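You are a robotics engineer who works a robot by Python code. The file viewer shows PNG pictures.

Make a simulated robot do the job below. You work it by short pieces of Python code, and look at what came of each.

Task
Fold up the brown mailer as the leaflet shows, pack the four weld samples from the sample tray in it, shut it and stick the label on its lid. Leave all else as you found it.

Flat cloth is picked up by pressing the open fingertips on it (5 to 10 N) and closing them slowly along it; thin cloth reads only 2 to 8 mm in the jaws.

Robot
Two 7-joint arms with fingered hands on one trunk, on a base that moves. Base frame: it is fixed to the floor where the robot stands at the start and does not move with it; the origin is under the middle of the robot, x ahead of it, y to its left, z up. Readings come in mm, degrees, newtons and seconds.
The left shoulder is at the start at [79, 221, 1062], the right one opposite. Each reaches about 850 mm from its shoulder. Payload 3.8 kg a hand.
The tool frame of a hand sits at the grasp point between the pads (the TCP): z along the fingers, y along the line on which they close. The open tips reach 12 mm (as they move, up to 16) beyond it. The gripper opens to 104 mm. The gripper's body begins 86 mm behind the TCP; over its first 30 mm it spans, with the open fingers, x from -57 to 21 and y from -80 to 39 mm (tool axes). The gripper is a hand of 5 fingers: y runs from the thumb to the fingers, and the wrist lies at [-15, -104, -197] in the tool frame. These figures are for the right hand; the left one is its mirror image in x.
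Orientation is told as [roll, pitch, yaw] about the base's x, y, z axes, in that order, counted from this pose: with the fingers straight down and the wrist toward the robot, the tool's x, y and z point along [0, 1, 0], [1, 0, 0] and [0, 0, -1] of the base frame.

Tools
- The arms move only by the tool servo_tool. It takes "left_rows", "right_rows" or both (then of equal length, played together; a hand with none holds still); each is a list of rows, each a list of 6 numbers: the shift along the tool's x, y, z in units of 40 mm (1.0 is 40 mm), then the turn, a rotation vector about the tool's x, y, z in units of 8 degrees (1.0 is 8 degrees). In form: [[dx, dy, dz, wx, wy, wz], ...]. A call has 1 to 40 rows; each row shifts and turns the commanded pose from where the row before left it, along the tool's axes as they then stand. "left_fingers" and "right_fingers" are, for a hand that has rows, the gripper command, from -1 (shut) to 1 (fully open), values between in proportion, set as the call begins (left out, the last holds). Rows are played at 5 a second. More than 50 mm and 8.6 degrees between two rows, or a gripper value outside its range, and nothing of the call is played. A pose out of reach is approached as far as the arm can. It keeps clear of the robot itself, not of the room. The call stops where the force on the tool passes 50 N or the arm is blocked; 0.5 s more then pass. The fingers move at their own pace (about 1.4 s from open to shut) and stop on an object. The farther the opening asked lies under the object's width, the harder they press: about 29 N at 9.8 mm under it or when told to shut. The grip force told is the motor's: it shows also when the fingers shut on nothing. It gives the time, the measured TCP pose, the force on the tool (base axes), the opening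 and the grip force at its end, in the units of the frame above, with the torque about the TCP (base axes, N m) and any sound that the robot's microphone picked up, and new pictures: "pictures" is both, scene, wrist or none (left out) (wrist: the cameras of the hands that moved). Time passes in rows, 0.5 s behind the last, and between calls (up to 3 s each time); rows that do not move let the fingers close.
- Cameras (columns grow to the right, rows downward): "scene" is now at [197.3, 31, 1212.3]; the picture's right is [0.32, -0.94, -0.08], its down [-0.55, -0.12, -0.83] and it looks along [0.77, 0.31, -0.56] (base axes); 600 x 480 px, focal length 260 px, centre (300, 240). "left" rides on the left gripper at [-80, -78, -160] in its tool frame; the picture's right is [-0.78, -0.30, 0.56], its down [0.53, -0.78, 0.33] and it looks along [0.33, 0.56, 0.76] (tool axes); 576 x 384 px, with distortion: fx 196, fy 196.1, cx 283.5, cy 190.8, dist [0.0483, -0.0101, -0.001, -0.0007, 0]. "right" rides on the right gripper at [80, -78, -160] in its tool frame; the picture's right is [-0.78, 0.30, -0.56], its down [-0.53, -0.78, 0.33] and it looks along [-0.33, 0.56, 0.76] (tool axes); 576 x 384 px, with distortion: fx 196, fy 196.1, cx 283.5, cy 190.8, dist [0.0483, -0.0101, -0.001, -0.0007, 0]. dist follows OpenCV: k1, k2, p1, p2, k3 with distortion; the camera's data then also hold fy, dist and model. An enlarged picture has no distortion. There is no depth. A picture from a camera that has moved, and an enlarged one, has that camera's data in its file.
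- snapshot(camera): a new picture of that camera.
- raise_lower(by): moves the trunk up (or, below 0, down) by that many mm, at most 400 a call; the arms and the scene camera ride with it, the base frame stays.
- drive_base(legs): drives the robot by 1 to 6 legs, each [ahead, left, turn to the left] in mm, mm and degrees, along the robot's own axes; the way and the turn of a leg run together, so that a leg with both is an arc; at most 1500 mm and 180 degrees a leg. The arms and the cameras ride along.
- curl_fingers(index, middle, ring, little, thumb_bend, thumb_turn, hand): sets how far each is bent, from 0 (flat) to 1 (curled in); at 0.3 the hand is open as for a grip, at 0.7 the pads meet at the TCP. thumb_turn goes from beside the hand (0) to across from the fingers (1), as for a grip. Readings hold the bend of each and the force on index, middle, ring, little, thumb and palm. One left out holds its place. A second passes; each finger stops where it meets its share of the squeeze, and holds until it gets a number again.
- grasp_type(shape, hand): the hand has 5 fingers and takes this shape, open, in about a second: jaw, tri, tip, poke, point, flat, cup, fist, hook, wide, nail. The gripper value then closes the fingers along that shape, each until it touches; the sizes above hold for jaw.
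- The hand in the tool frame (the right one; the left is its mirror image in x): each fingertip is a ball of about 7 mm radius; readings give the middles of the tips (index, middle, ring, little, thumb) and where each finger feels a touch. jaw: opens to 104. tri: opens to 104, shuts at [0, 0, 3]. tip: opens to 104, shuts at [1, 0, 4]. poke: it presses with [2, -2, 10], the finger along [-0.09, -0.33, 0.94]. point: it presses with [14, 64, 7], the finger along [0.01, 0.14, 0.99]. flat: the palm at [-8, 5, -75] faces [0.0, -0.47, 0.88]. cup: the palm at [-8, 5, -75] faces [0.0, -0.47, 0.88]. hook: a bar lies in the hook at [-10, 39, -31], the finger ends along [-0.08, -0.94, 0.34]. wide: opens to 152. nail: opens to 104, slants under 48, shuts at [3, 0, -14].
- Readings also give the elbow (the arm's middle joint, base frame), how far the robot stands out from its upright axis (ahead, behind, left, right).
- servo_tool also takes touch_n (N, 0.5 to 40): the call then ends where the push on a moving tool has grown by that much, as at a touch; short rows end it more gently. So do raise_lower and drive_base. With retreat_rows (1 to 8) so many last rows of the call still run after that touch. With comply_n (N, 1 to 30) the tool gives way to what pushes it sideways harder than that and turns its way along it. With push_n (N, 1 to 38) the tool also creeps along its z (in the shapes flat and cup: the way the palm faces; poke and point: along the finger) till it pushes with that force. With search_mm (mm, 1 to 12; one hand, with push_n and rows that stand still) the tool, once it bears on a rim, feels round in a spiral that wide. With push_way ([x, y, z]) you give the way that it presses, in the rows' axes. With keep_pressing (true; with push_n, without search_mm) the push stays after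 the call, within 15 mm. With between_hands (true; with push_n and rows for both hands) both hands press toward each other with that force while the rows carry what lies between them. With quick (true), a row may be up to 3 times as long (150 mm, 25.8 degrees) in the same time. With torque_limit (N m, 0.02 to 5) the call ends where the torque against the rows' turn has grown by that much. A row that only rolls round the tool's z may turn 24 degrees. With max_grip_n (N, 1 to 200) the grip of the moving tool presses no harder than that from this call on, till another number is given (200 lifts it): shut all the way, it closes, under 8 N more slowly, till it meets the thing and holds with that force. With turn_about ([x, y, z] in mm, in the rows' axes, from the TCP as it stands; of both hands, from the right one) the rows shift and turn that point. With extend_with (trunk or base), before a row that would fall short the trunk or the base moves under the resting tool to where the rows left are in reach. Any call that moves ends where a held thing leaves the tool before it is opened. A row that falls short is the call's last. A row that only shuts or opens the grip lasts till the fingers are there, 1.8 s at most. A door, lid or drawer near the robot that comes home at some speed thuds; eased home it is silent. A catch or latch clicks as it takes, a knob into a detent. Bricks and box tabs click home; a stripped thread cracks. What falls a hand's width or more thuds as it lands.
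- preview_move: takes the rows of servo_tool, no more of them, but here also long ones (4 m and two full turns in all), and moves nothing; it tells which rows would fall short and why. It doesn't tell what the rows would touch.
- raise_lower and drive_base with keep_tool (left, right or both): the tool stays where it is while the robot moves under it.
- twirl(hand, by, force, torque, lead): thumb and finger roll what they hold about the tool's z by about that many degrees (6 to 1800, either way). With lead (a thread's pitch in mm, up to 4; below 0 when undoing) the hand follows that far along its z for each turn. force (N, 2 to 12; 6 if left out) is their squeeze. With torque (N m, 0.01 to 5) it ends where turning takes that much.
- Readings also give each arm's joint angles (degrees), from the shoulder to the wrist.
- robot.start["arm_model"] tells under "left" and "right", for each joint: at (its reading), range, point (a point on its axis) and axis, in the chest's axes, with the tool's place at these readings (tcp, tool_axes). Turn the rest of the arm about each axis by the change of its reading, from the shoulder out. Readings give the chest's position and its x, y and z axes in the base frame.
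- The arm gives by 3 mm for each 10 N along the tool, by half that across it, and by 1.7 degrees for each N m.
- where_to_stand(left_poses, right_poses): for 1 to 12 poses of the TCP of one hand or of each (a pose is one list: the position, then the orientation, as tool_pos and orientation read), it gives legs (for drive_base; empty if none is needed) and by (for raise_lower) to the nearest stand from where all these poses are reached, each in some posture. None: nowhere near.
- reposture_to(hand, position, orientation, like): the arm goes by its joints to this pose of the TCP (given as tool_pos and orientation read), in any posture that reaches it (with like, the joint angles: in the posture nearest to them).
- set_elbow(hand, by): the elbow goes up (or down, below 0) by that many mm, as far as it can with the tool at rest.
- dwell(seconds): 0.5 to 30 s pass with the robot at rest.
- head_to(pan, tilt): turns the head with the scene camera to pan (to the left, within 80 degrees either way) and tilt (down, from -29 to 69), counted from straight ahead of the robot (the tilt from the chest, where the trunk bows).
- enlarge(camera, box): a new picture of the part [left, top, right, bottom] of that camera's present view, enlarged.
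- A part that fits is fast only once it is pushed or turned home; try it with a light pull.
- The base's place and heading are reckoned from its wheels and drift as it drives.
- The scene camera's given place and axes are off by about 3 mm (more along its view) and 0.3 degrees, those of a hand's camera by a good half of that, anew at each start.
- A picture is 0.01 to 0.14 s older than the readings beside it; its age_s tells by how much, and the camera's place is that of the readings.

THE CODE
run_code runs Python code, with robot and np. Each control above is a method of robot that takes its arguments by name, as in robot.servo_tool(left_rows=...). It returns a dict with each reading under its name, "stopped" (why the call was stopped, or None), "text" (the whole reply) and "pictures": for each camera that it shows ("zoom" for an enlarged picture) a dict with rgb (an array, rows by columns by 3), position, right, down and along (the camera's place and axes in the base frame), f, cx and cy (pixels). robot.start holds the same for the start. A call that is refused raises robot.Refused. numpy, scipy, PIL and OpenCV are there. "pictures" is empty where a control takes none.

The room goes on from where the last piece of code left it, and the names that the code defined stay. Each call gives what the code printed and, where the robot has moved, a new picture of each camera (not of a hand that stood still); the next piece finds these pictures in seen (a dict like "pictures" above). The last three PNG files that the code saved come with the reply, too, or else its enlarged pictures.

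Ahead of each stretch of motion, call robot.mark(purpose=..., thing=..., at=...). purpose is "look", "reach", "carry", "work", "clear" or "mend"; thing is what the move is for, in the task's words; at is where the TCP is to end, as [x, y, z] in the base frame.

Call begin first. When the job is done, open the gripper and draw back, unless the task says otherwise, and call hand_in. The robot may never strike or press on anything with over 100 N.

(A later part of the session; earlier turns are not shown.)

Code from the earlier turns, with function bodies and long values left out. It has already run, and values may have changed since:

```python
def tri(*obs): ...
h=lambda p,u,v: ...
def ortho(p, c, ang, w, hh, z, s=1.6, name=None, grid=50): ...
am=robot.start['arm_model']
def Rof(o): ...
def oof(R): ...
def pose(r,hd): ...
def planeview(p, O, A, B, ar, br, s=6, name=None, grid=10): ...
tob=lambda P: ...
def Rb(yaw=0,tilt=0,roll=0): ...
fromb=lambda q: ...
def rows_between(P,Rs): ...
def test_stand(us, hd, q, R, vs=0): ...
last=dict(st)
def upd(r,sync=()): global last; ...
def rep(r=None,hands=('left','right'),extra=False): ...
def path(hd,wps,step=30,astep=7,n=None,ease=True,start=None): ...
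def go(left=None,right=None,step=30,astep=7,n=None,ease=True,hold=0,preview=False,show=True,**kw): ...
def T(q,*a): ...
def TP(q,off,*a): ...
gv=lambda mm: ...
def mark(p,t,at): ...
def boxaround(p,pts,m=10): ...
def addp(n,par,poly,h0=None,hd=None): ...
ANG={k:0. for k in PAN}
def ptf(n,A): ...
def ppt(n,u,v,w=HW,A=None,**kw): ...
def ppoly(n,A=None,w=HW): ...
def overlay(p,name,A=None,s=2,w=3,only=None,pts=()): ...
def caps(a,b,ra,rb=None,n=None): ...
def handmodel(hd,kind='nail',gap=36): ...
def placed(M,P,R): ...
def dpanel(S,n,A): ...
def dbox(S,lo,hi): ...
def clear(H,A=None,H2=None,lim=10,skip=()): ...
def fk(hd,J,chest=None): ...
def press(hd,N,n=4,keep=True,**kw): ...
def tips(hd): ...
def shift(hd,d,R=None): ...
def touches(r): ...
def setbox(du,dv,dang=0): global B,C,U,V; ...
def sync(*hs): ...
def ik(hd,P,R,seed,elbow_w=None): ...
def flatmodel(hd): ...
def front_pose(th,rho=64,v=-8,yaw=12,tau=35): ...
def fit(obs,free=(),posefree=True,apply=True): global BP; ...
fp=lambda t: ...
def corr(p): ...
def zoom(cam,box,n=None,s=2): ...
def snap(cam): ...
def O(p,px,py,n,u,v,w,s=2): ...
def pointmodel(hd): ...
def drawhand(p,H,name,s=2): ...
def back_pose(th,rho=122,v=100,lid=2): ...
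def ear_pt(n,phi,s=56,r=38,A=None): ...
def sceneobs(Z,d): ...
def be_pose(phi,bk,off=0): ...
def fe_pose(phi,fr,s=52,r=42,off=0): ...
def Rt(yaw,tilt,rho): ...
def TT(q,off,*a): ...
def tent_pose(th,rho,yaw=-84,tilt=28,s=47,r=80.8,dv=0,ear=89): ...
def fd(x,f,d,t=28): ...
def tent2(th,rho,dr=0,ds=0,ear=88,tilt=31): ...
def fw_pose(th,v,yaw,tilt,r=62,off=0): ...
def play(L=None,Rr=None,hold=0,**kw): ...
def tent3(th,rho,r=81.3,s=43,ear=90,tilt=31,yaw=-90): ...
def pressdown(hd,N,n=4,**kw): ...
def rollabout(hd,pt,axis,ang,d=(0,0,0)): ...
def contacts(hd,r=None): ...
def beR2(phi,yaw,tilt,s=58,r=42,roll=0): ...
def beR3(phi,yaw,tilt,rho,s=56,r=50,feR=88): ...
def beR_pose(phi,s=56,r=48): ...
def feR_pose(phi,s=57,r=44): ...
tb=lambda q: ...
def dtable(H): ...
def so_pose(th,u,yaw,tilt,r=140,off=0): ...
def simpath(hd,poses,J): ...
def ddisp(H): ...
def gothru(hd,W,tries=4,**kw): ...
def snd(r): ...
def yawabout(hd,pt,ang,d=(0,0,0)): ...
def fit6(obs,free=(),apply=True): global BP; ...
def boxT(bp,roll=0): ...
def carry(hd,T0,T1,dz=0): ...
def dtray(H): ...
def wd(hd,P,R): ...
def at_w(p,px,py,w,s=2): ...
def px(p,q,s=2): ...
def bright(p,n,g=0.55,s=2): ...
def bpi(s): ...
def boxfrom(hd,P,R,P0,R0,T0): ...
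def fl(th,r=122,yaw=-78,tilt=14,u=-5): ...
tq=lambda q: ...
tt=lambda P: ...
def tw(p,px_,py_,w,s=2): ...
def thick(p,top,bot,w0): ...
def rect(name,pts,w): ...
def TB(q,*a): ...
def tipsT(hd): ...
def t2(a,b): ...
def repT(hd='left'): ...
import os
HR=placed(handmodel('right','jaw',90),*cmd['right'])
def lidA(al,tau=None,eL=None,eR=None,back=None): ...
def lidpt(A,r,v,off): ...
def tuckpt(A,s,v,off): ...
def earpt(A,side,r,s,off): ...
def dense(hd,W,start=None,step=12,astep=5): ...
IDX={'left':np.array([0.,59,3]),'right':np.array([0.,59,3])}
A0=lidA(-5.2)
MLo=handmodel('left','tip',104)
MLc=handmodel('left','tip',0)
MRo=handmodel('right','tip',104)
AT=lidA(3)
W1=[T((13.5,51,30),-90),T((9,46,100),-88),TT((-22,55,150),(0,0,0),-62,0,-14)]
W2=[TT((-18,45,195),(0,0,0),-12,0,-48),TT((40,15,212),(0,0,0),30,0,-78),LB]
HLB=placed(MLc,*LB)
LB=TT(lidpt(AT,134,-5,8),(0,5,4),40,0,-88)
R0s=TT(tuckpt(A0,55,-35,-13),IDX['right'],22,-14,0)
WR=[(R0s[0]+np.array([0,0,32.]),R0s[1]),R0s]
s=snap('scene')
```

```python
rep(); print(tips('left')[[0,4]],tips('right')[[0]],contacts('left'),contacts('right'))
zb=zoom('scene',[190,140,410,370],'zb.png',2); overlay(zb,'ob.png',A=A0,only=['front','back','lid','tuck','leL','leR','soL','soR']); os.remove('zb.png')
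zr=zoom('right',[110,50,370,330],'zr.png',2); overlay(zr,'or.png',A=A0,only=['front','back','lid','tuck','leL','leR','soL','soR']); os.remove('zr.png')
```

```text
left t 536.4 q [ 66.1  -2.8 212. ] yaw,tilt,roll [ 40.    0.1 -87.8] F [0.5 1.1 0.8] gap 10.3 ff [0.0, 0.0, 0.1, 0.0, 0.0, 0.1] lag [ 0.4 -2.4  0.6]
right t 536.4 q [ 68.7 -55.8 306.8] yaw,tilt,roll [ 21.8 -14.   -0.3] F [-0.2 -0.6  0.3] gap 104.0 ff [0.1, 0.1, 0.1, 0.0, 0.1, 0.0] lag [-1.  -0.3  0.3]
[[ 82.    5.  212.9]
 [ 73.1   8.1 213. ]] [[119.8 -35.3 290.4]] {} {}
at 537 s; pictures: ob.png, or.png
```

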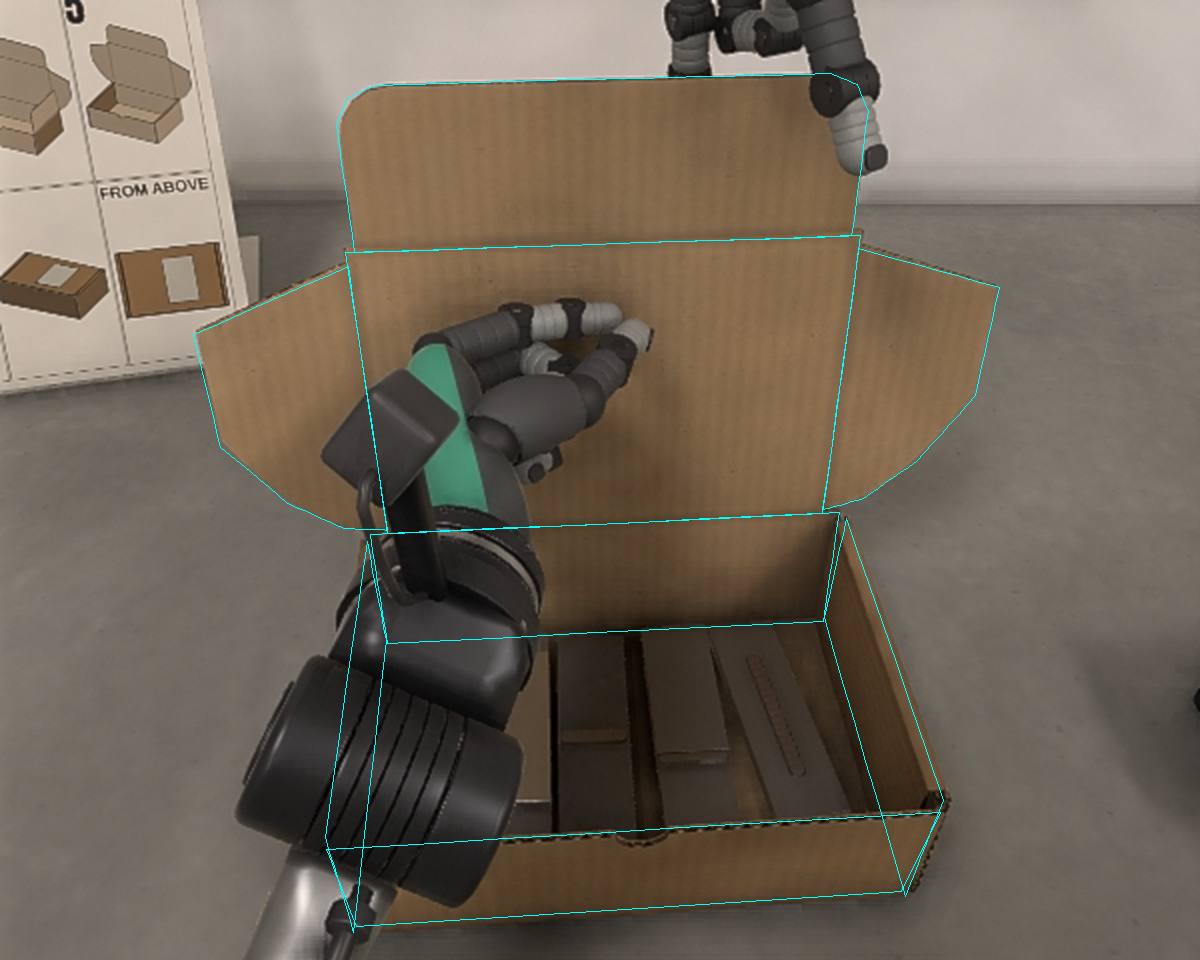

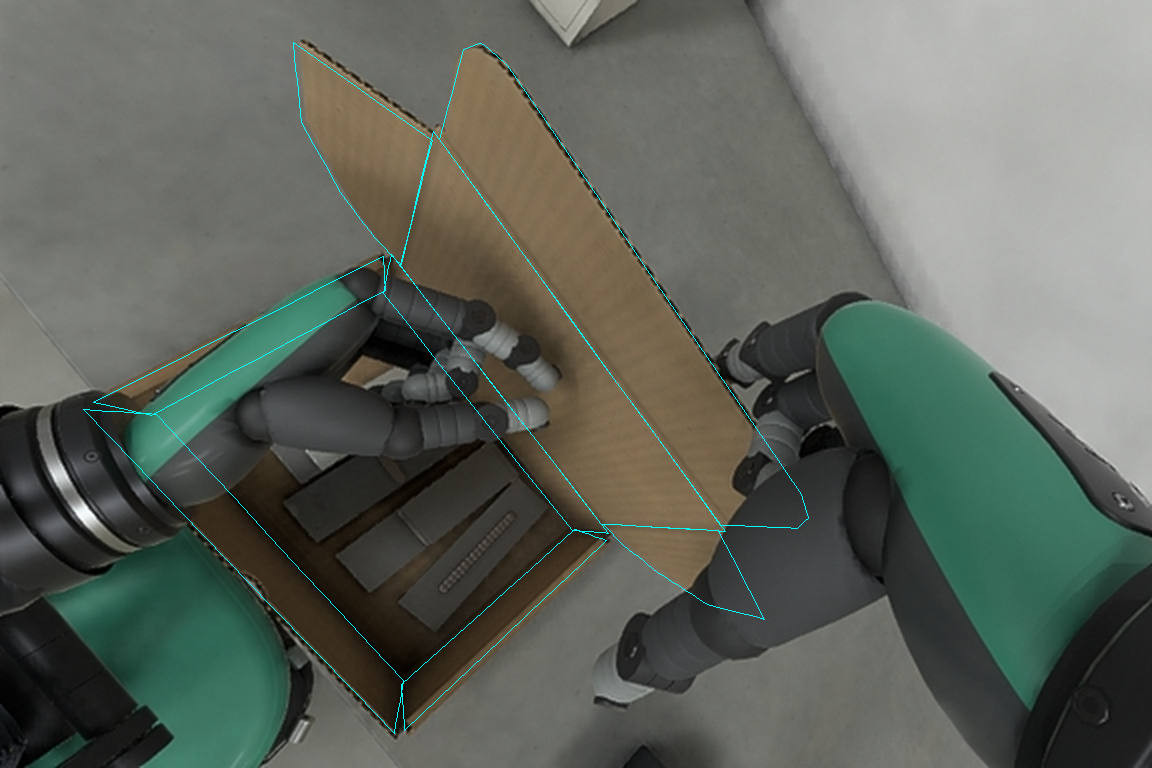

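```python
def RT(al,tau,tilt=-12): return TT(tuckpt(lidA(al,tau),57-0.07*tau,-35,-6.5),IDX['right'],22,tilt,0)
WR=[RT(3,t) for t in (4,15,30,45,62)]
mark('work','mailer tuck flap',RT(4,95)[0])
r=go(right=WR,step=12,show=False); rep(); print(contacts('left'),contacts('right'))
zb=zoom('scene',[190,140,410,370],'zb.png',2); overlay(zb,'ob.png',A=lidA(3,62),only=['front','back','lid','tuck','leL','leR','soL','soR']); os.remove('zb.png')
zr=zoom('right',[110,50,370,330],'zr.png',2); overlay(zr,'or.png',A=lidA(3,62),only=['front','back','lid','tuck','leL','leR','soL','soR']); os.remove('zr.png')
```

```text
> right joints allow a turn about the tool's z of: [130.0, -120.0]
left t 539.6 q [ 64.3  -2.6 210.5] yaw,tilt,roll [ 40.    0.3 -88.3] F [-4.7  1.3 -1.7] gap 0.0 ff [0.0, 0.0, 0.0, 0.0, 0.0, 0.0] lag [ 2.2 -2.5  2.1]
right t 539.6 q [-16.2 -56.4 282.6] yaw,tilt,roll [ 21.5 -11.2   0. ] F [4.3 0.1 3.6] gap 103.8 ff [5.4, 0.0, 0.0, 0.1, 0.1, 0.0] lag [-2.1  0.1 -2.5]
{} {'index': array([ 34.1, -35.5, 264.8])}
at 540 s; pictures: scene, right, left, ob.png, or.png
```

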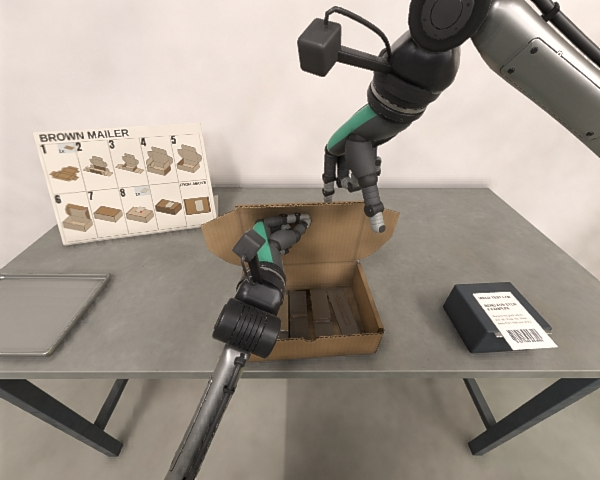

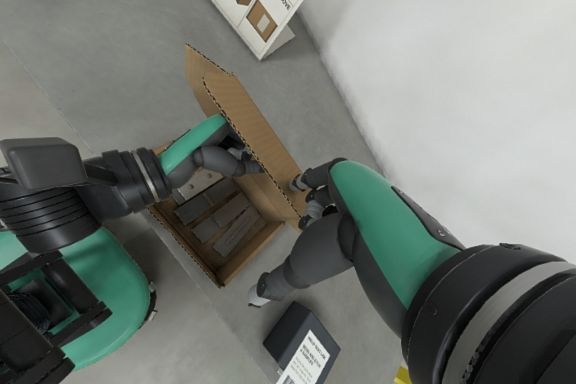

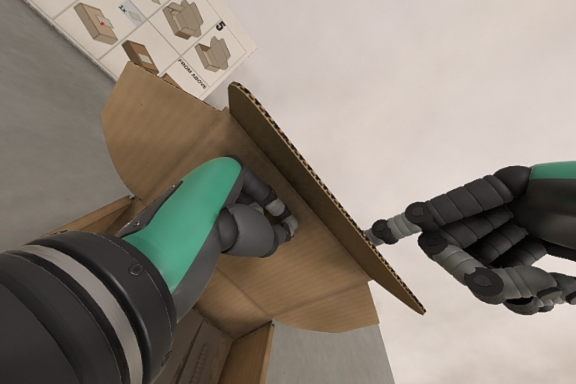

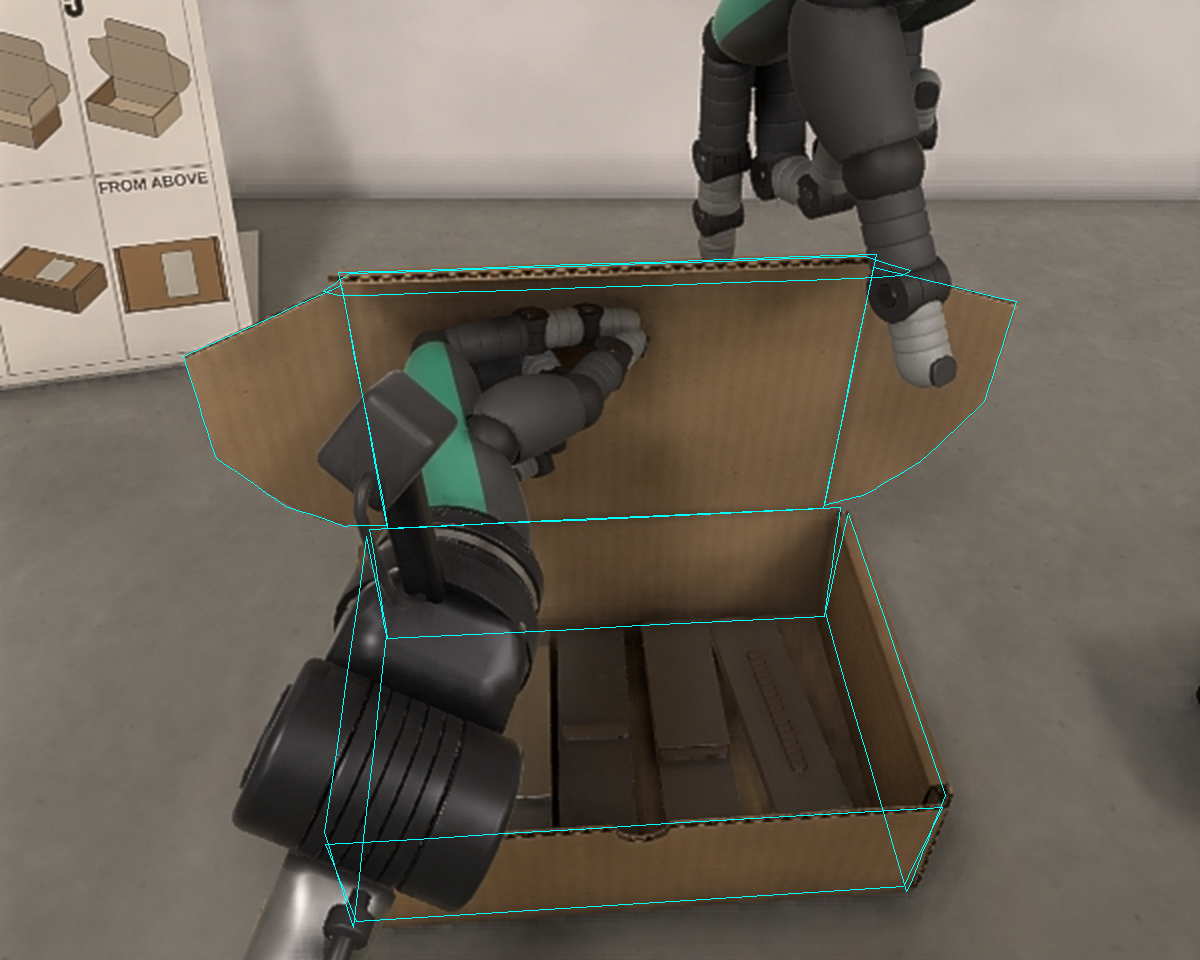

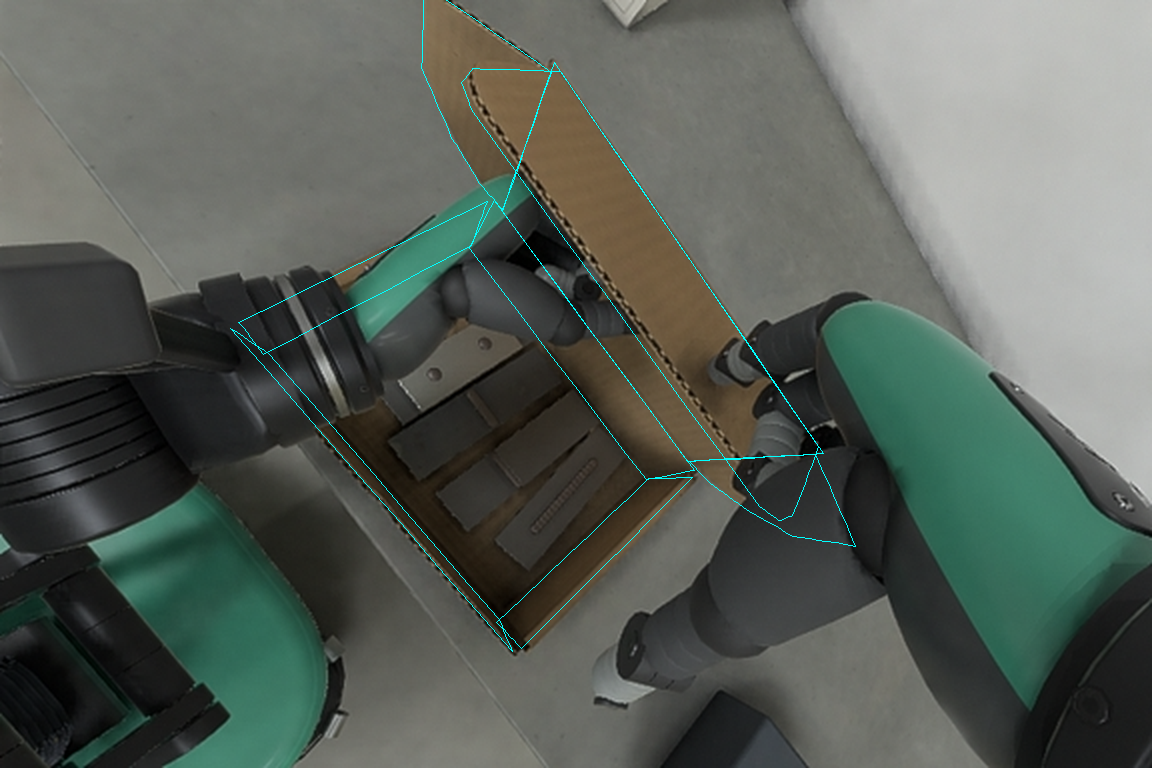

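```python
WR=[RT(3,t,-10) for t in (75,88,100)]
WL=[TT(lidpt(AT,r_,-5,8),(0,5,4),40,0,-88) for r_ in (126,116,106)]
r=go(left=WL,right=WR,n=5,ease=False,show=False); rep(); print(contacts('left'),contacts('right'))
zr=zoom('right',[110,30,370,330],'zr.png',2); overlay(zr,'or.png',A=lidA(3,95),only=['front','back','lid','tuck','leL','leR','soL','soR']); os.remove('zr.png')
zb=zoom('scene',[190,140,410,370],'zb.png',2); overlay(zb,'ob.png',A=lidA(3,95),only=['front','back','lid','tuck','leL','leR','soL','soR']); os.remove('zb.png')
def E(side,al,e,r_,s_,off=-7,yaw=0,roll=60,back=84.5):
    A=lidA(al,58,e,e,back); hd='left' if side>0 else 'right'
    return TT(earpt(A,side,r_,s_,off),IDX[hd],-side*yaw,0,-side*roll)
for yaw in (-15,0,8):
  for al,e in [(-4,5),(16,35),(16,95),(42,95)]:
    A=lidA(al,58,e,e); PL=E(1,al,e,88,60-0.11*e,yaw=yaw); PR=E(-1,al,e,88,60-0.11*e,yaw=yaw)
    JL,eL_,elL=ik('left',*PL,np.array(last['left_joint angles'])); JR,eR_,elR=ik('right',*PR,np.array(last['right_joint angles']))
    print(yaw,al,e,wd('left',*PL),wd('right',*PR),JL.round(),round(eL_,1),JR.round(),round(eR_,1),clear(placed(MLo,*PL),A,lim=10),clear(placed(MRo,*PR),A,lim=10))
print(am['left']['range'])
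```

```text
> left joints allow a turn about the tool's z of: [30.0, -50.0]
  > right joints allow a turn about the tool's z of: [150.0, -140.0]
left t 541.1 q [ 65.7  -3.7 184. ] yaw,tilt,roll [ 39.9   0.4 -88.1] F [-1.5 -0.2  0.4] gap 0.0 ff [0.0, 1.5, 0.1, 0.0, 0.1, 0.0] lag [ 2.2 -1.4  0.7]
right t 541.1 q [-24.1 -56.4 247.9] yaw,tilt,roll [21.8 -9.3 -0.3] F [-0.8  0.   4.7] gap 99.9 ff [5.0, 0.0, 0.0, 0.0, 0.0, 0.0] lag [ 0.2 -0.2 -2.9]
{'middle': array([ 75.4,  37.6, 174.9])} {'index': array([ 30.5, -30.3, 230. ])}
-15 -4 5 311 360 [ 25.  77. -28. 131.  41. -28. 107.] 0.0 [ 15.  33.   4. 121.  63. -61.  50.] 0.0 [(-8, 'index', 'leL')] [(-8, 'index', 'leR')]
-15 16 35 259 307 [-10.  82.   1. 142.  24. -28. 122.] 0.0 [ 74.  91. -82. 132.  54. -11.  96.] 0.0 [(-1, 'index', 'leL')] [(-1, 'index', 'leR')]
-15 16 95 238 274 [ 20.  75. -33. 144.  17. -36. 125.] 10.2 [ 62.  88. -74. 139.  23. -19. 125.] 0.0 [(-2, 'index', 'leL')] [(-2, 'index', 'leR')]
-15 42 95 236 270 [  6.  73. -30. 144.   0. -32. 131.] 11.7 [ 59.  89. -81. 140.  -4. -17. 146.] 0.0 [(-2, 'index', 'leL')] [(-2, 'index', 'leR')]
0 -4 5 360 416 [ 15.  26.  10. 121.  68. -71.  39.] 0.0 [ 22.  41.   1. 108.  87. -64.  30.] 0.0 [(-5, 'index', 'leL')] [(-5, 'index', 'leR')]
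0 16 35 307 363 [  2.  26.  13. 132.  69. -68.  41.] 0.0 [ 68.  88. -74. 120. 139. -22.   7.] 0.0 [(-2, 'index', 'leL')] [(-2, 'index', 'leR')]
0 16 95 278 326 [ -2.  48.   1. 138.  63. -46.  59.] 0.0 [ 66.  87. -75. 128. 119. -15.  26.] 0.0 [(-2, 'index', 'leL')] [(-2, 'index', 'leR')]
0 42 95 273 319 [ 20.  86. -40. 139.  18. -12. 121.] 0.0 [ 63.  89. -80. 130. 133.  -9.   6.] 0.0 [(-2, 'index', 'leL')] [(-2, 'index', 'leR')]
8 -4 5 391 448 [ 21.  20.  13. 113.  72. -82.  29.] 0.0 [ 29.  45.  -5.  99.  98. -67.  21.] 0.0 [(-3, 'index', 'leL')] [(-3, 'index', 'leR')]
8 16 35 337 396 [  9.  20.  16. 126.  74. -80.  31.] 0.0 [ 61.  84. -65. 112. 145. -34.  -2.] 0.0 [(-2, 'index', 'leL')] [(-2, 'index', 'leR')]
8 16 95 307 357 [  4.  26.   8. 132.  70. -69.  38.] 0.0 [ 60.  84. -66. 121. 137. -26.   6.] 0.0 [(-2, 'index', 'leL')] [(-2, 'index', 'leR')]
8 42 95 300 349 [ -6.  25.   8. 134.  71. -64.  31.] 0.0 [ 57.  86. -72. 123. 146. -21.  -8.] 0.0 [(-2, 'index', 'leL')] [(-2, 'index', 'leR')]
[[-66.0, 170.0], [-23.0, 147.0], [-147.0, 147.0], [2.0, 144.0], [-164.0, 164.0], [-115.0, 115.0], [-172.0, 172.0]]
at 541 s; pictures: scene, right, left, or.png, ob.png
```

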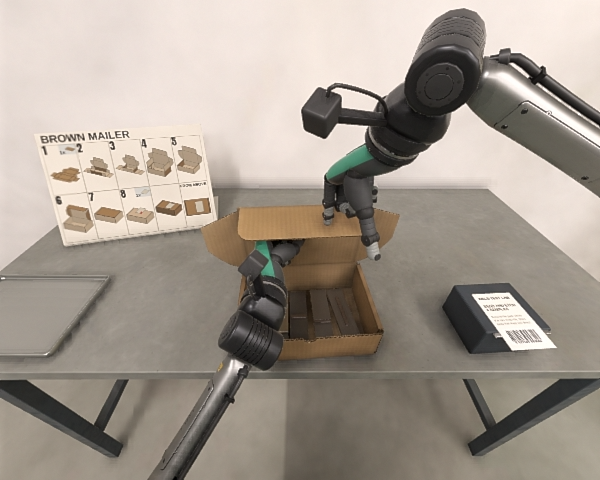

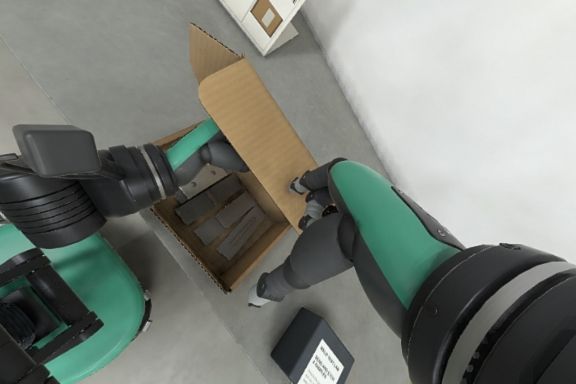

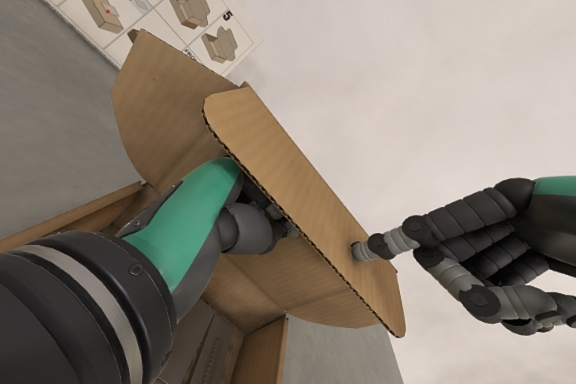

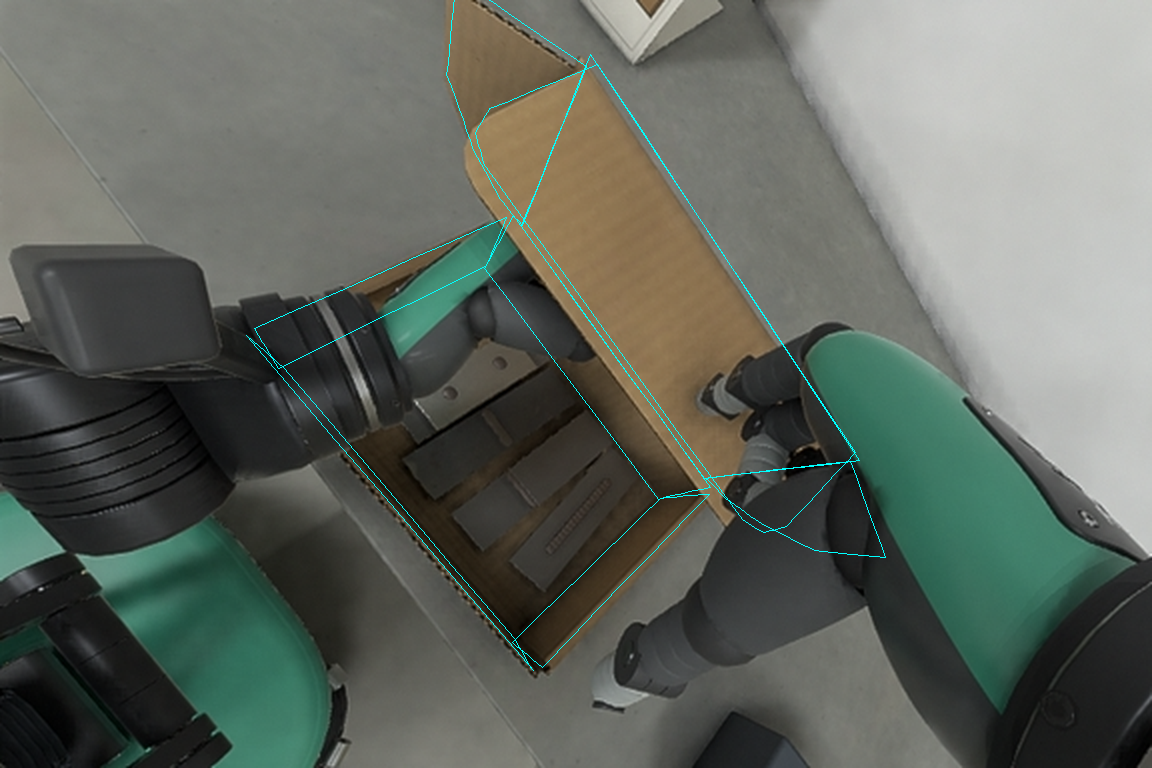

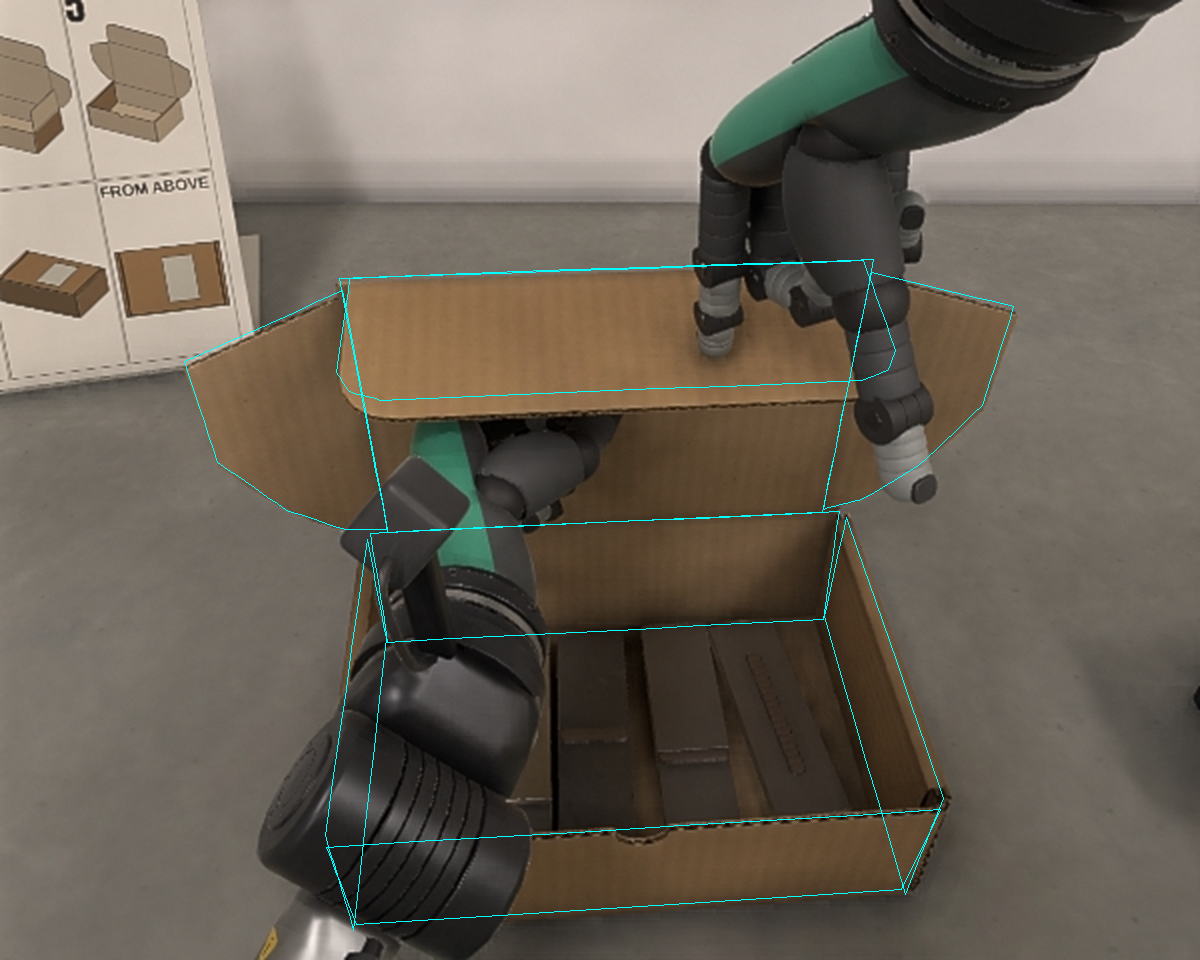

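```python
def LI(q,yaw,roll): return TT(q,IDX['left'],yaw,0,roll)
def RI(q,yaw,tilt,roll): return TT(q,IDX['right'],yaw,tilt,roll)
Ar=lidA(-4,63,12.6,-1.5)
def E(side,al,e,r_,s_,off=-7,yaw=10,roll=60,back=84.5):
    A=lidA(al,63,e,e,back); hd='left' if side>0 else 'right'
    return TT(earpt(A,side,r_,s_,off),IDX[hd],-side*yaw,0,-side*roll)
EL0=E(1,-5,12,88,58,-15); ER0=E(-1,-5,-2,88,58,-15)
WL=[TT((42,18,180),(0,0,0),30,0,-86),LI((62,110,176),8,-76),LI((60,200,184),-8,-63),LI((92,208,186),-10,-60),LI((102,190,176),-10,-60),EL0]
WR=[RI((42,-40,275),21,-10,2),RI((62,-90,292),19,-8,15),RI((95,-175,262),14,-4,40),RI((114,-200,205),10,0,57),RI((112,-186,176),10,0,60),ER0]
N=22
PL=path('left',WL,n=N); PR=path('right',WR,n=N)
for i in range(1,N+1):
    g=min(104,max(0,(i-1)*0.2*74)); A=lidA(0 if i<3 else -4,[100,92,75,63][min(i,3)],12.6,-1.5)
    hl=placed(handmodel('left','tip',g),PL[0][i],PL[1][i]); hr=placed(MRo,PR[0][i],PR[1][i])
    print(i,wd('left',PL[0][i],PL[1][i]),wd('right',PR[0][i],PR[1][i]),clear(hl,A,H2=hr,lim=10),clear(hr,A,lim=10))
WL2=[E(1,*a) for a in [(16,35,88,56),(16,65,88,53),(16,95,88,50),(42,95,88,50)]]; WR2=[E(-1,*a) for a in [(16,35,88,56),(16,65,88,53),(16,95,88,50),(42,95,88,50)]]
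go(left=WL+WL2,right=WR+WR2,preview=True)
```

```text
1 352 390 [(9, 'index', 'lid')] [(-4, 'index', 'tuck')]
2 340 400 [] [(-4, 'index', 'tuck')]
3 329 410 [] [(-8, 'index', 'tuck')]
4 319 415 [] [(0, 'index', 'tuck')]
5 312 420 [] [(8, 'index', 'tuck')]
6 306 426 [] []
7 303 431 [] []
8 302 434 [] []
9 303 437 [] []
10 307 441 [] []
11 313 447 [] []
12 320 453 [] []
13 329 460 [] []
14 339 465 [] []
15 349 466 [] []
16 361 468 [] []
17 374 471 [] []
18 391 475 [] []
19 405 476 [] []
20 408 475 [] [(8, 'index', 'leR')]
21 404 472 [] [(6, 'index', 'leR')]
22 401 470 [(8, 'index', 'leL')] [(5, 'index', 'leR')]
19 rows: left hand would fall short: row 9, 10 (row 9: joint 3, 7 at its end (1 is at the shoulder); short by 24.0 mm and 5.0 degrees; another posture of the arm reaches the last pose; with extend_with the robot looks for a place from which the rows are in reach)
left fingertips at the last pose, as now bent (base frame): [[488.0, 422.0, 914.0], [486.0, 474.0, 930.0], [481.0, 487.0, 919.0], [480.0, 497.0, 912.0], [498.0, 427.0, 904.0]]
right fingertips at the last pose, as now bent (base frame): [[611.0, 200.0, 910.0], [576.0, 131.0, 927.0], [580.0, 116.0, 917.0], [584.0, 106.0, 911.0], [507.0, 151.0, 910.0]]
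at 541 s; pictures: scene
```

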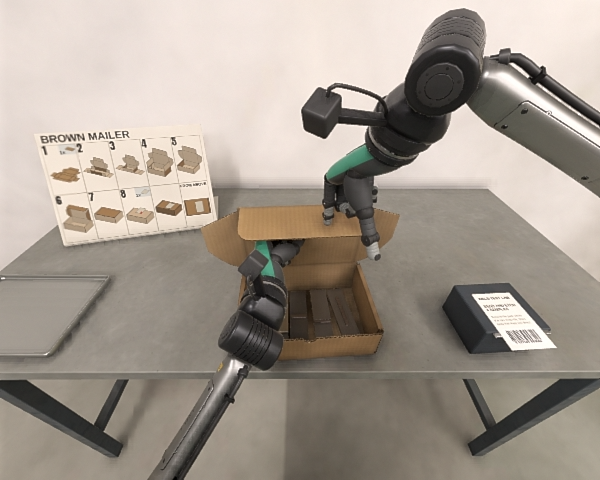

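```python
print(last['left_joint angles'],tob(last['left_elbow']),last['right_joint angles'],tob(last['right_elbow']))
J=np.array(last['left_joint angles'])
for i in range(0,N+1,2):
    J,e,el=ik('left',PL[0][i],PL[1][i],J); print(i,J.round(),round(e,1),el.round())
print(go(left=WL,preview=True,n=22)['text'][:400])
```

```text
[10.5, 5.7, -33.3, 121.4, -38.9, -40.1, 126.9] [-370.1  272.2   40.2] [92.0, 40.7, -60.0, 115.5, 75.5, -95.9, 43.4] [-208.3 -364.   314.9]
0 [ 11.   5. -33. 121. -38. -41. 127.] 0.0 [-370.  270.   40.]
2 [ 11.  14. -32. 125. -28. -40. 125.] 0.0 [-367.  315.   46.]
4 [ 12.  27. -31. 130. -14. -37. 124.] 0.0 [-359.  377.   66.]
6 [ 14.  42. -29. 132.  -1. -32. 124.] 0.0 [-351.  442.  107.]
8 [ 15.  57. -28. 133.  11. -24. 125.] 0.0 [-346.  496.  165.]
10 [ 20.  73. -31. 132.  22. -13. 125.] 0.0 [-344.  532.  236.]
12 [ 64.  85. -75. 129.  40.  -1. 114.] 0.0 [-341.  547.  308.]
14 [ 138.   88. -147.  125.  -18.   11.  172.] 1.9 [-350.  550.  330.]
16 [ 141.   89. -147.  119.  -22.   24.  172.] 9.1 [-356.  551.  326.]
18 [ 143.   84. -147.  112.  -21.   29.  172.] 5.0 [-338.  547.  344.]
20 [ 139.   78. -145.  109.  -15.   26.  168.] 0.0 [-311.  537.  364.]
22 [ 134.   75. -143.  111.  -12.   22.  165.] 0.0 [-301.  533.  365.]
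22 rows: left hand would fall short: row 14, 15, 16 (row 14: joint 3, 7 at its end (1 is at the shoulder); short by 6.0 mm and 1.0 degrees; another posture of the arm reaches the last pose; with extend_with the robot looks for a place from which the rows are in reach)
left fingertips at the last pose, as now bent (base frame): [[576.0, 504.0, 970.0], [574.0, 557.0, 986.0], [569.0, 570.0, 975.0], [567.0, 579.0, 968.0], [585.0, 510.0, 961.0]]
left hand would fall short: row 14, 15, 16 (row 14: joint 3, 7 at its end (1 is at the shoulder); short by 6.0 mm and 1.0 degrees; another posture of the arm reaches the last pose; with extend_with the robot looks for a place from which the rows are in reach)
left fingertips at the last pose, as now bent (base frame): [[576.0, 504.0, 970.0], [574.0, 557.0, 986.0], [569.0, 570.0, 975.0], [567.0, 57
at 541 s; pictures: scene
```

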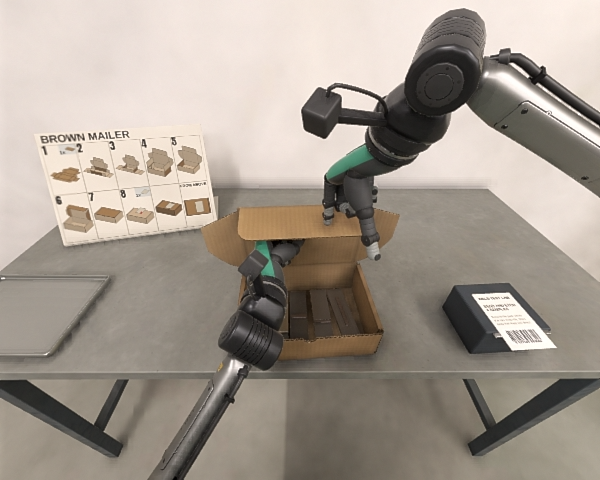

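```python
def simJ(hd,W,n=24,show=True,J0=None,start=None):
    P,R=path(hd,W,n=n,start=start); J=np.array(last[hd+'_joint angles']) if J0 is None else J0; out=[]
    for i in range(n+1):
        J,e,el=ik(hd,P[i],R[i],J); out.append((J,e,el))
        if show and (i%4==0 or i==n): print('  ',i,J.round(),round(e,1),el.round(),wd(hd,P[i],R[i]))
    return out
for roll in (60,48):
    EL0=E(1,-5,12,88,58,-15,roll=roll)
    for nm,WL in [('a',[TT((40,22,176),(0,0,0),38,0,-82),LI((45,130,172),30,-58),LI((55,205,184),8,-roll+8),LI((92,208,186),-8,-roll+3),LI((102,190,176),-10,-roll),EL0])]:
        WL2=[E(1,*a,roll=roll) for a in [(16,35,88,56),(16,65,88,53),(16,95,88,50),(42,95,88,50)]]
        print(roll,nm); simJ('left',WL+WL2,32)
        print(robot.preview_move(left_rows=rows_between(*path('left',WL+WL2,n=32)))['text'][:250])
```

```text
60 a
   0 [ 11.   5. -33. 121. -38. -41. 127.] 0.0 [-370.  270.   40.] 359
   4 [  9.  19. -31. 134. -22. -52. 117.] 0.0 [-375.  338.   50.] 301
   8 [ 11.  32. -23. 144.   1. -66. 104.] 0.1 [-362.  402.   78.] 250
   12 [ 10. -20.  11. 144.  18. -90.  32.] 0.0 [-379.  162.   57.] 251
   16 [  25.   -9.   27.  131.   41. -106.   24.] 0.0 [-302.  223.   60.] 312
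   20 [  35.   -4.   31.  111.   52. -109.   16.] 0.0 [-255.  248.   80.] 400
   24 [  28.   -9.   30.  119.   52. -108.   16.] 0.0 [-293.  220.   64.] 368
   28 [  16.  -13.   24.  130.   52. -105.   18.] 0.0 [-348.  202.   50.] 319
   32 [   6.  -16.   22.  132.   52. -100.   12.] 0.0 [-399.  190.   47.] 307
left hand would fall short: row 8, 9, 10 (row 8: joint 4 at its end (1 is at the shoulder); short by 5.0 mm and 1.0 degrees; another posture of the arm reaches the last pose; with extend_with the robot looks for a place from which the rows are in rea
48 a
   0 [ 11.   5. -33. 121. -38. -41. 127.] 0.0 [-370.  270.   40.] 359
   4 [  9.  19. -31. 134. -21. -52. 116.] 0.0 [-374.  342.   51.] 298
   8 [  5.  17. -17. 144.   2. -68.  86.] 3.3 [-393.  336.   48.] 247
   12 [ 13. -23.   8. 144.  10. -94.  28.] 1.1 [-368.  148.   64.] 249
   16 [  28.  -11.   20.  136.   24. -112.   20.] 0.0 [-290.  210.   67.] 290
   20 [  38.   -5.   28.  116.   40. -115.   12.] 0.0 [-242.  241.   90.] 379
   24 [  31.   -9.   26.  121.   41. -112.   12.] 0.0 [-277.  217.   72.] 358
   28 [  20.  -16.   21.  133.   39. -112.   13.] 0.0 [-329.  188.   58.] 303
   32 [   9.  -19.   18.  137.   38. -105.    7.] 0.0 [-386.  174.   52.] 286
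left hand would fall short: row 8, 9 (row 8: joint 4 at its end (1 is at the shoulder); short by 9.0 mm and 2.0 degrees; another posture of the arm reaches the last pose; with extend_with the robot looks for a place from which the rows are in reach)
at 541 s; pictures: scene
```

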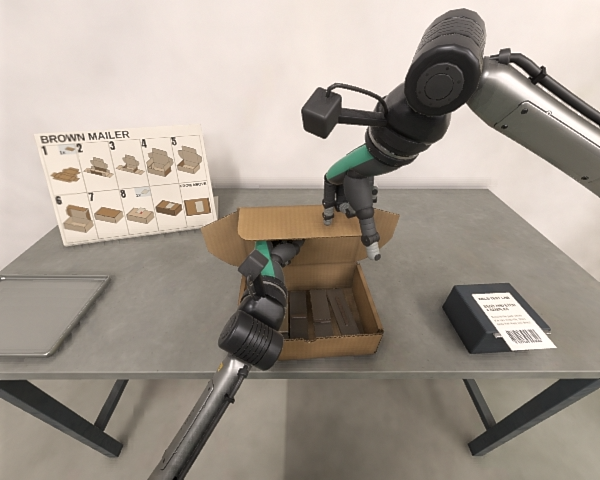

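```python
EL0=E(1,-5,12,88,58,-15); WL2=[E(1,*a) for a in [(16,35,88,56),(16,65,88,53),(16,95,88,50),(42,95,88,50)]]
def chk(WL,n=20):
    PL=path('left',WL,n=n); m=99
    for i in range(2,n):
        g=min(104,max(0,(i-1)*0.2*74)); A=lidA(0 if i<3 else -4,[100,92,75,63][min(i,3)],12.6,-1.5)
        c=clear(placed(handmodel('left','tip',g),PL[0][i],PL[1][i]),A,lim=30)
        if c and c[0][0]<m: m=c[0][0]; w=(i,c[0])
    return w
cands={}
for y1,r1 in [(14,-62),(8,-58),(2,-55),(14,-52),(6,-48)]:
  for y2,r2 in [(-6,-55),(-10,-50)]:
    WL=[TT((42,20,178),(0,0,0),30,0,-80),LI((64,115,172),y1,r1),LI((62,200,184),y2,r2),LI((92,208,186),-10,-56),LI((102,190,176),-10,-60),EL0]
    o=simJ('left',WL+WL2,30,False); t=robot.preview_move(left_rows=rows_between(*path('left',WL+WL2,n=30)))['text'][:70]
    cands[(y1,r1,y2,r2)]=WL
    print((y1,r1,y2,r2),t.split('\n')[0],o[20][0].round(),o[-1][0].round(),o[20][2].round(),max(x[0][3] for x in o).round(),chk(WL))
```

```text
(14, -62, -6, -55) every row is in reach [ 34.  73. -30. 111. 119. -36.  21.] [ 20.  85. -36. 132. 110. -11.  26.] [-324.  532.  253.] 138.0 (14, (8, 'index', 'leL'))
(14, -62, -10, -50) every row is in reach [ 29.  71. -24. 111. 115. -39.  23.] [ 11.  84. -28. 132. 108. -12.  29.] [-326.  528.  240.] 138.0 (14, (8, 'index', 'leL'))
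(8, -58, -6, -55) every row is in reach [ 34.  74. -29. 110. 121. -37.  20.] [ 20.  85. -37. 132. 111. -11.  26.] [-325.  533.  257.] 136.0 (14, (9, 'index', 'leL'))
(8, -58, -10, -50) every row is in reach [ 30.  71. -24. 110. 117. -39.  22.] [ 13.  85. -29. 132. 108. -12.  28.] [-327.  530.  244.] 136.0 (14, (9, 'index', 'leL'))
(2, -55, -6, -55) every row is in reach [ 36.  75. -31. 109. 123. -37.  18.] [ 23.  86. -40. 132. 111. -11.  26.] [-326.  535.  263.] 135.0 (8, (9, 'index', 'lid'))
(2, -55, -10, -50) every row is in reach [ 32.  73. -26. 109. 120. -39.  20.] [ 17.  85. -34. 132. 110. -11.  27.] [-327.  533.  253.] 135.0 (8, (9, 'index', 'lid'))
(14, -52, -6, -55) every row is in reach [ 22.  60.  -8. 110. 105. -50.  27.] [ -8.  62.  -1. 132.  88. -33.  36.] [-329.  507.  191.] 138.0 (14, (9, 'index', 'leL'))
(14, -52, -10, -50) every row is in reach [ 22.  61.  -9. 110. 106. -49.  27.] [ -8.  64.  -2. 132.  89. -31.  36.] [-329.  510.  196.] 138.0 (14, (9, 'index', 'leL'))
(6, -48, -6, -55) every row is in reach [ 32.  74. -26. 109. 121. -39.  19.] [ 17.  85. -34. 132. 110. -11.  27.] [-328.  534.  258.] 136.0 (8, (9, 'index', 'lid'))
(6, -48, -10, -50) every row is in reach [ 23.  66. -12. 110. 111. -46.  25.] [ -6.  73.  -7. 132.  95. -23.  35.] [-331.  521.  218.] 136.0 (8, (9, 'index', 'lid'))
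at 541 s; pictures: scene
```

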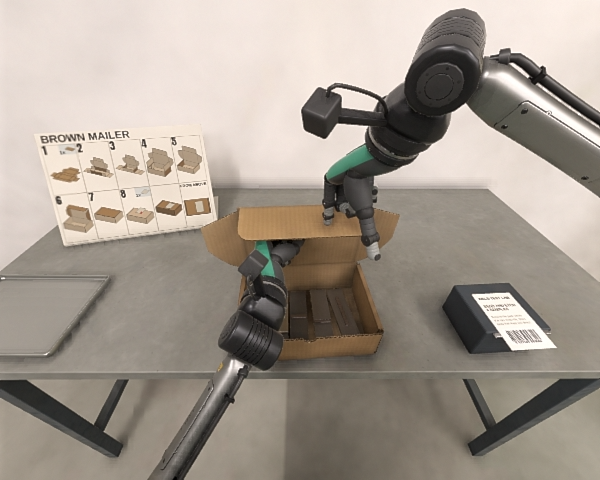

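```python
WL=cands[(14,-52,-6,-55)]
WR=[RI((40,-38,280),21,-10,1),RI((62,-90,296),19,-8,15),RI((95,-175,262),14,-4,40),RI((116,-200,205),10,0,57),RI((114,-186,176),10,0,60),ER0]
o=simJ('right',WR+WR2,28)
rows={'left_rows':rows_between(*path('left',WL,n=17))+rows_between(*path('left',WL2,n=10,start=WL[-1])),'right_rows':rows_between(*path('right',WR,n=17))+rows_between(*path('right',WR2,n=10,start=WR[-1]))}
t=robot.preview_move(**rows)['text']; print(t[:200]); print(np.abs(np.array(rows['left_rows'])).max(0),np.abs(np.array(rows['right_rows'])).max(0))
if t.startswith('every'):
    mark('reach','mailer lid flaps',EL0[0])
    r=go(left=WL,right=WR,n=17,left_fingers=1,show=False); rep(extra=True); print(tips('left')[0],tips('right')[0])
    Ar=lidA(-4,63,12.6,-1.5)
    zb=zoom('scene',[170,140,430,370],'zb.png',2); overlay(zb,'ob.png',A=Ar,only=['front','back','lid','tuck','leL','leR','soL','soR']); os.remove('zb.png')
    zl=snap('left'); overlay(zl,'ol.png',A=Ar,only=['front','back','lid','tuck','leL','leR','soL','soR'])
    zr=snap('right'); overlay(zr,'or.png',A=Ar,only=['front','back','lid','tuck','leL','leR','soL','soR'])
```

```text
0 [ 92.  40. -60. 115.  76. -96.  43.] 0.0 [-209. -365.  316.] 386
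   4 [ 95.  41. -55. 107.  82. -97.  39.] 0.0 [-211. -368.  331.] 417
   8 [ 84.  53. -46. 102.  93. -86.  32.] 0.0 [-258. -411.  301.] 438
   12 [ 69.  60. -37.  95. 106. -75.  22.] 0.0 [-302. -434.  272.] 465
   16 [ 51.  62. -32.  91. 119. -59.  13.] 0.0 [-336. -439.  237.] 478
   20 [ 39.  66. -30. 100. 123. -50.  11.] 0.0 [-366. -446.  229.] 445
   24 [ 23.  80. -25. 117. 132. -36.   7.] 0.0 [-414. -467.  275.] 378
   28 [ 15.  81. -26. 121. 134. -28.   0.] 0.0 [-423. -468.  276.] 357
every row is in reach
left fingertips at the last pose, as now bent (base frame): [[488.0, 422.0, 914.0], [486.0, 474.0, 930.0], [481.0, 487.0, 919.0], [479.0, 497.0, 912.0], [497.0, 427.0, 904.0]]
ri
[0.3 0.4 0.5 0.5 0.6 0.3] [0.5 0.5 0.5 0.2 0.6 0.1]
  > left joints allow a turn about the tool's z of: [130.0, -180.0]
  > right joints allow a turn about the tool's z of: [140.0, -90.0]
left t 545.8 q [ 40.6 187.6 165.3] yaw,tilt,roll [ -9.8   0.1 -59.7] F [0.3 0.4 0.3] gap 92.7 ff [0.0, 0.0, 0.0, 0.0, 0.0, 0.0] lag [-0.  -1.7  2.7]
   tips [[-0.3, 57.9, 1.7], [9.0, -4.6, -47.1], [25.4, -6.8, -55.4], [37.1, -9.2, -62.4], [-0.4, -60.4, 1.1]] bend [0.3, 0.93, 0.95, 0.96, 0.35, 0.97] 
   J [30.3, 72.3, -26.1, 111.6, 116.4, -36.7, 22.3] elbow [-326.2  530.6  247. ]
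right t 545.8 q [  55.6 -183.9  165.7] yaw,tilt,roll [ 9.9 -0.4 59.7] F [-0.6  0.4  0.1] gap 102.4 ff [0.1, 0.0, 0.0, 0.0, 0.0, 0.0] lag [-0.7  0.4  1.1]
   tips [[0.3, 57.0, 3.3], [-9.4, -3.3, -47.2], [-24.9, -6.6, -56.1], [-36.3, -7.9, -62.2], [1.0, -58.6, 1.7]] bend [0.31, 0.93, 0.95, 0.96, 0.3, 0.97] 
   J [46.8, 62.1, -35.3, 93.6, 121.2, -52.4, 11.1] elbow [-342.7 -434.2  224.1]
[ 97.3 176.1 164.8] [ 111.2 -171.1  163.9]
at 548 s; pictures: scene, right, left, ob.png, ol.png, or.png
```

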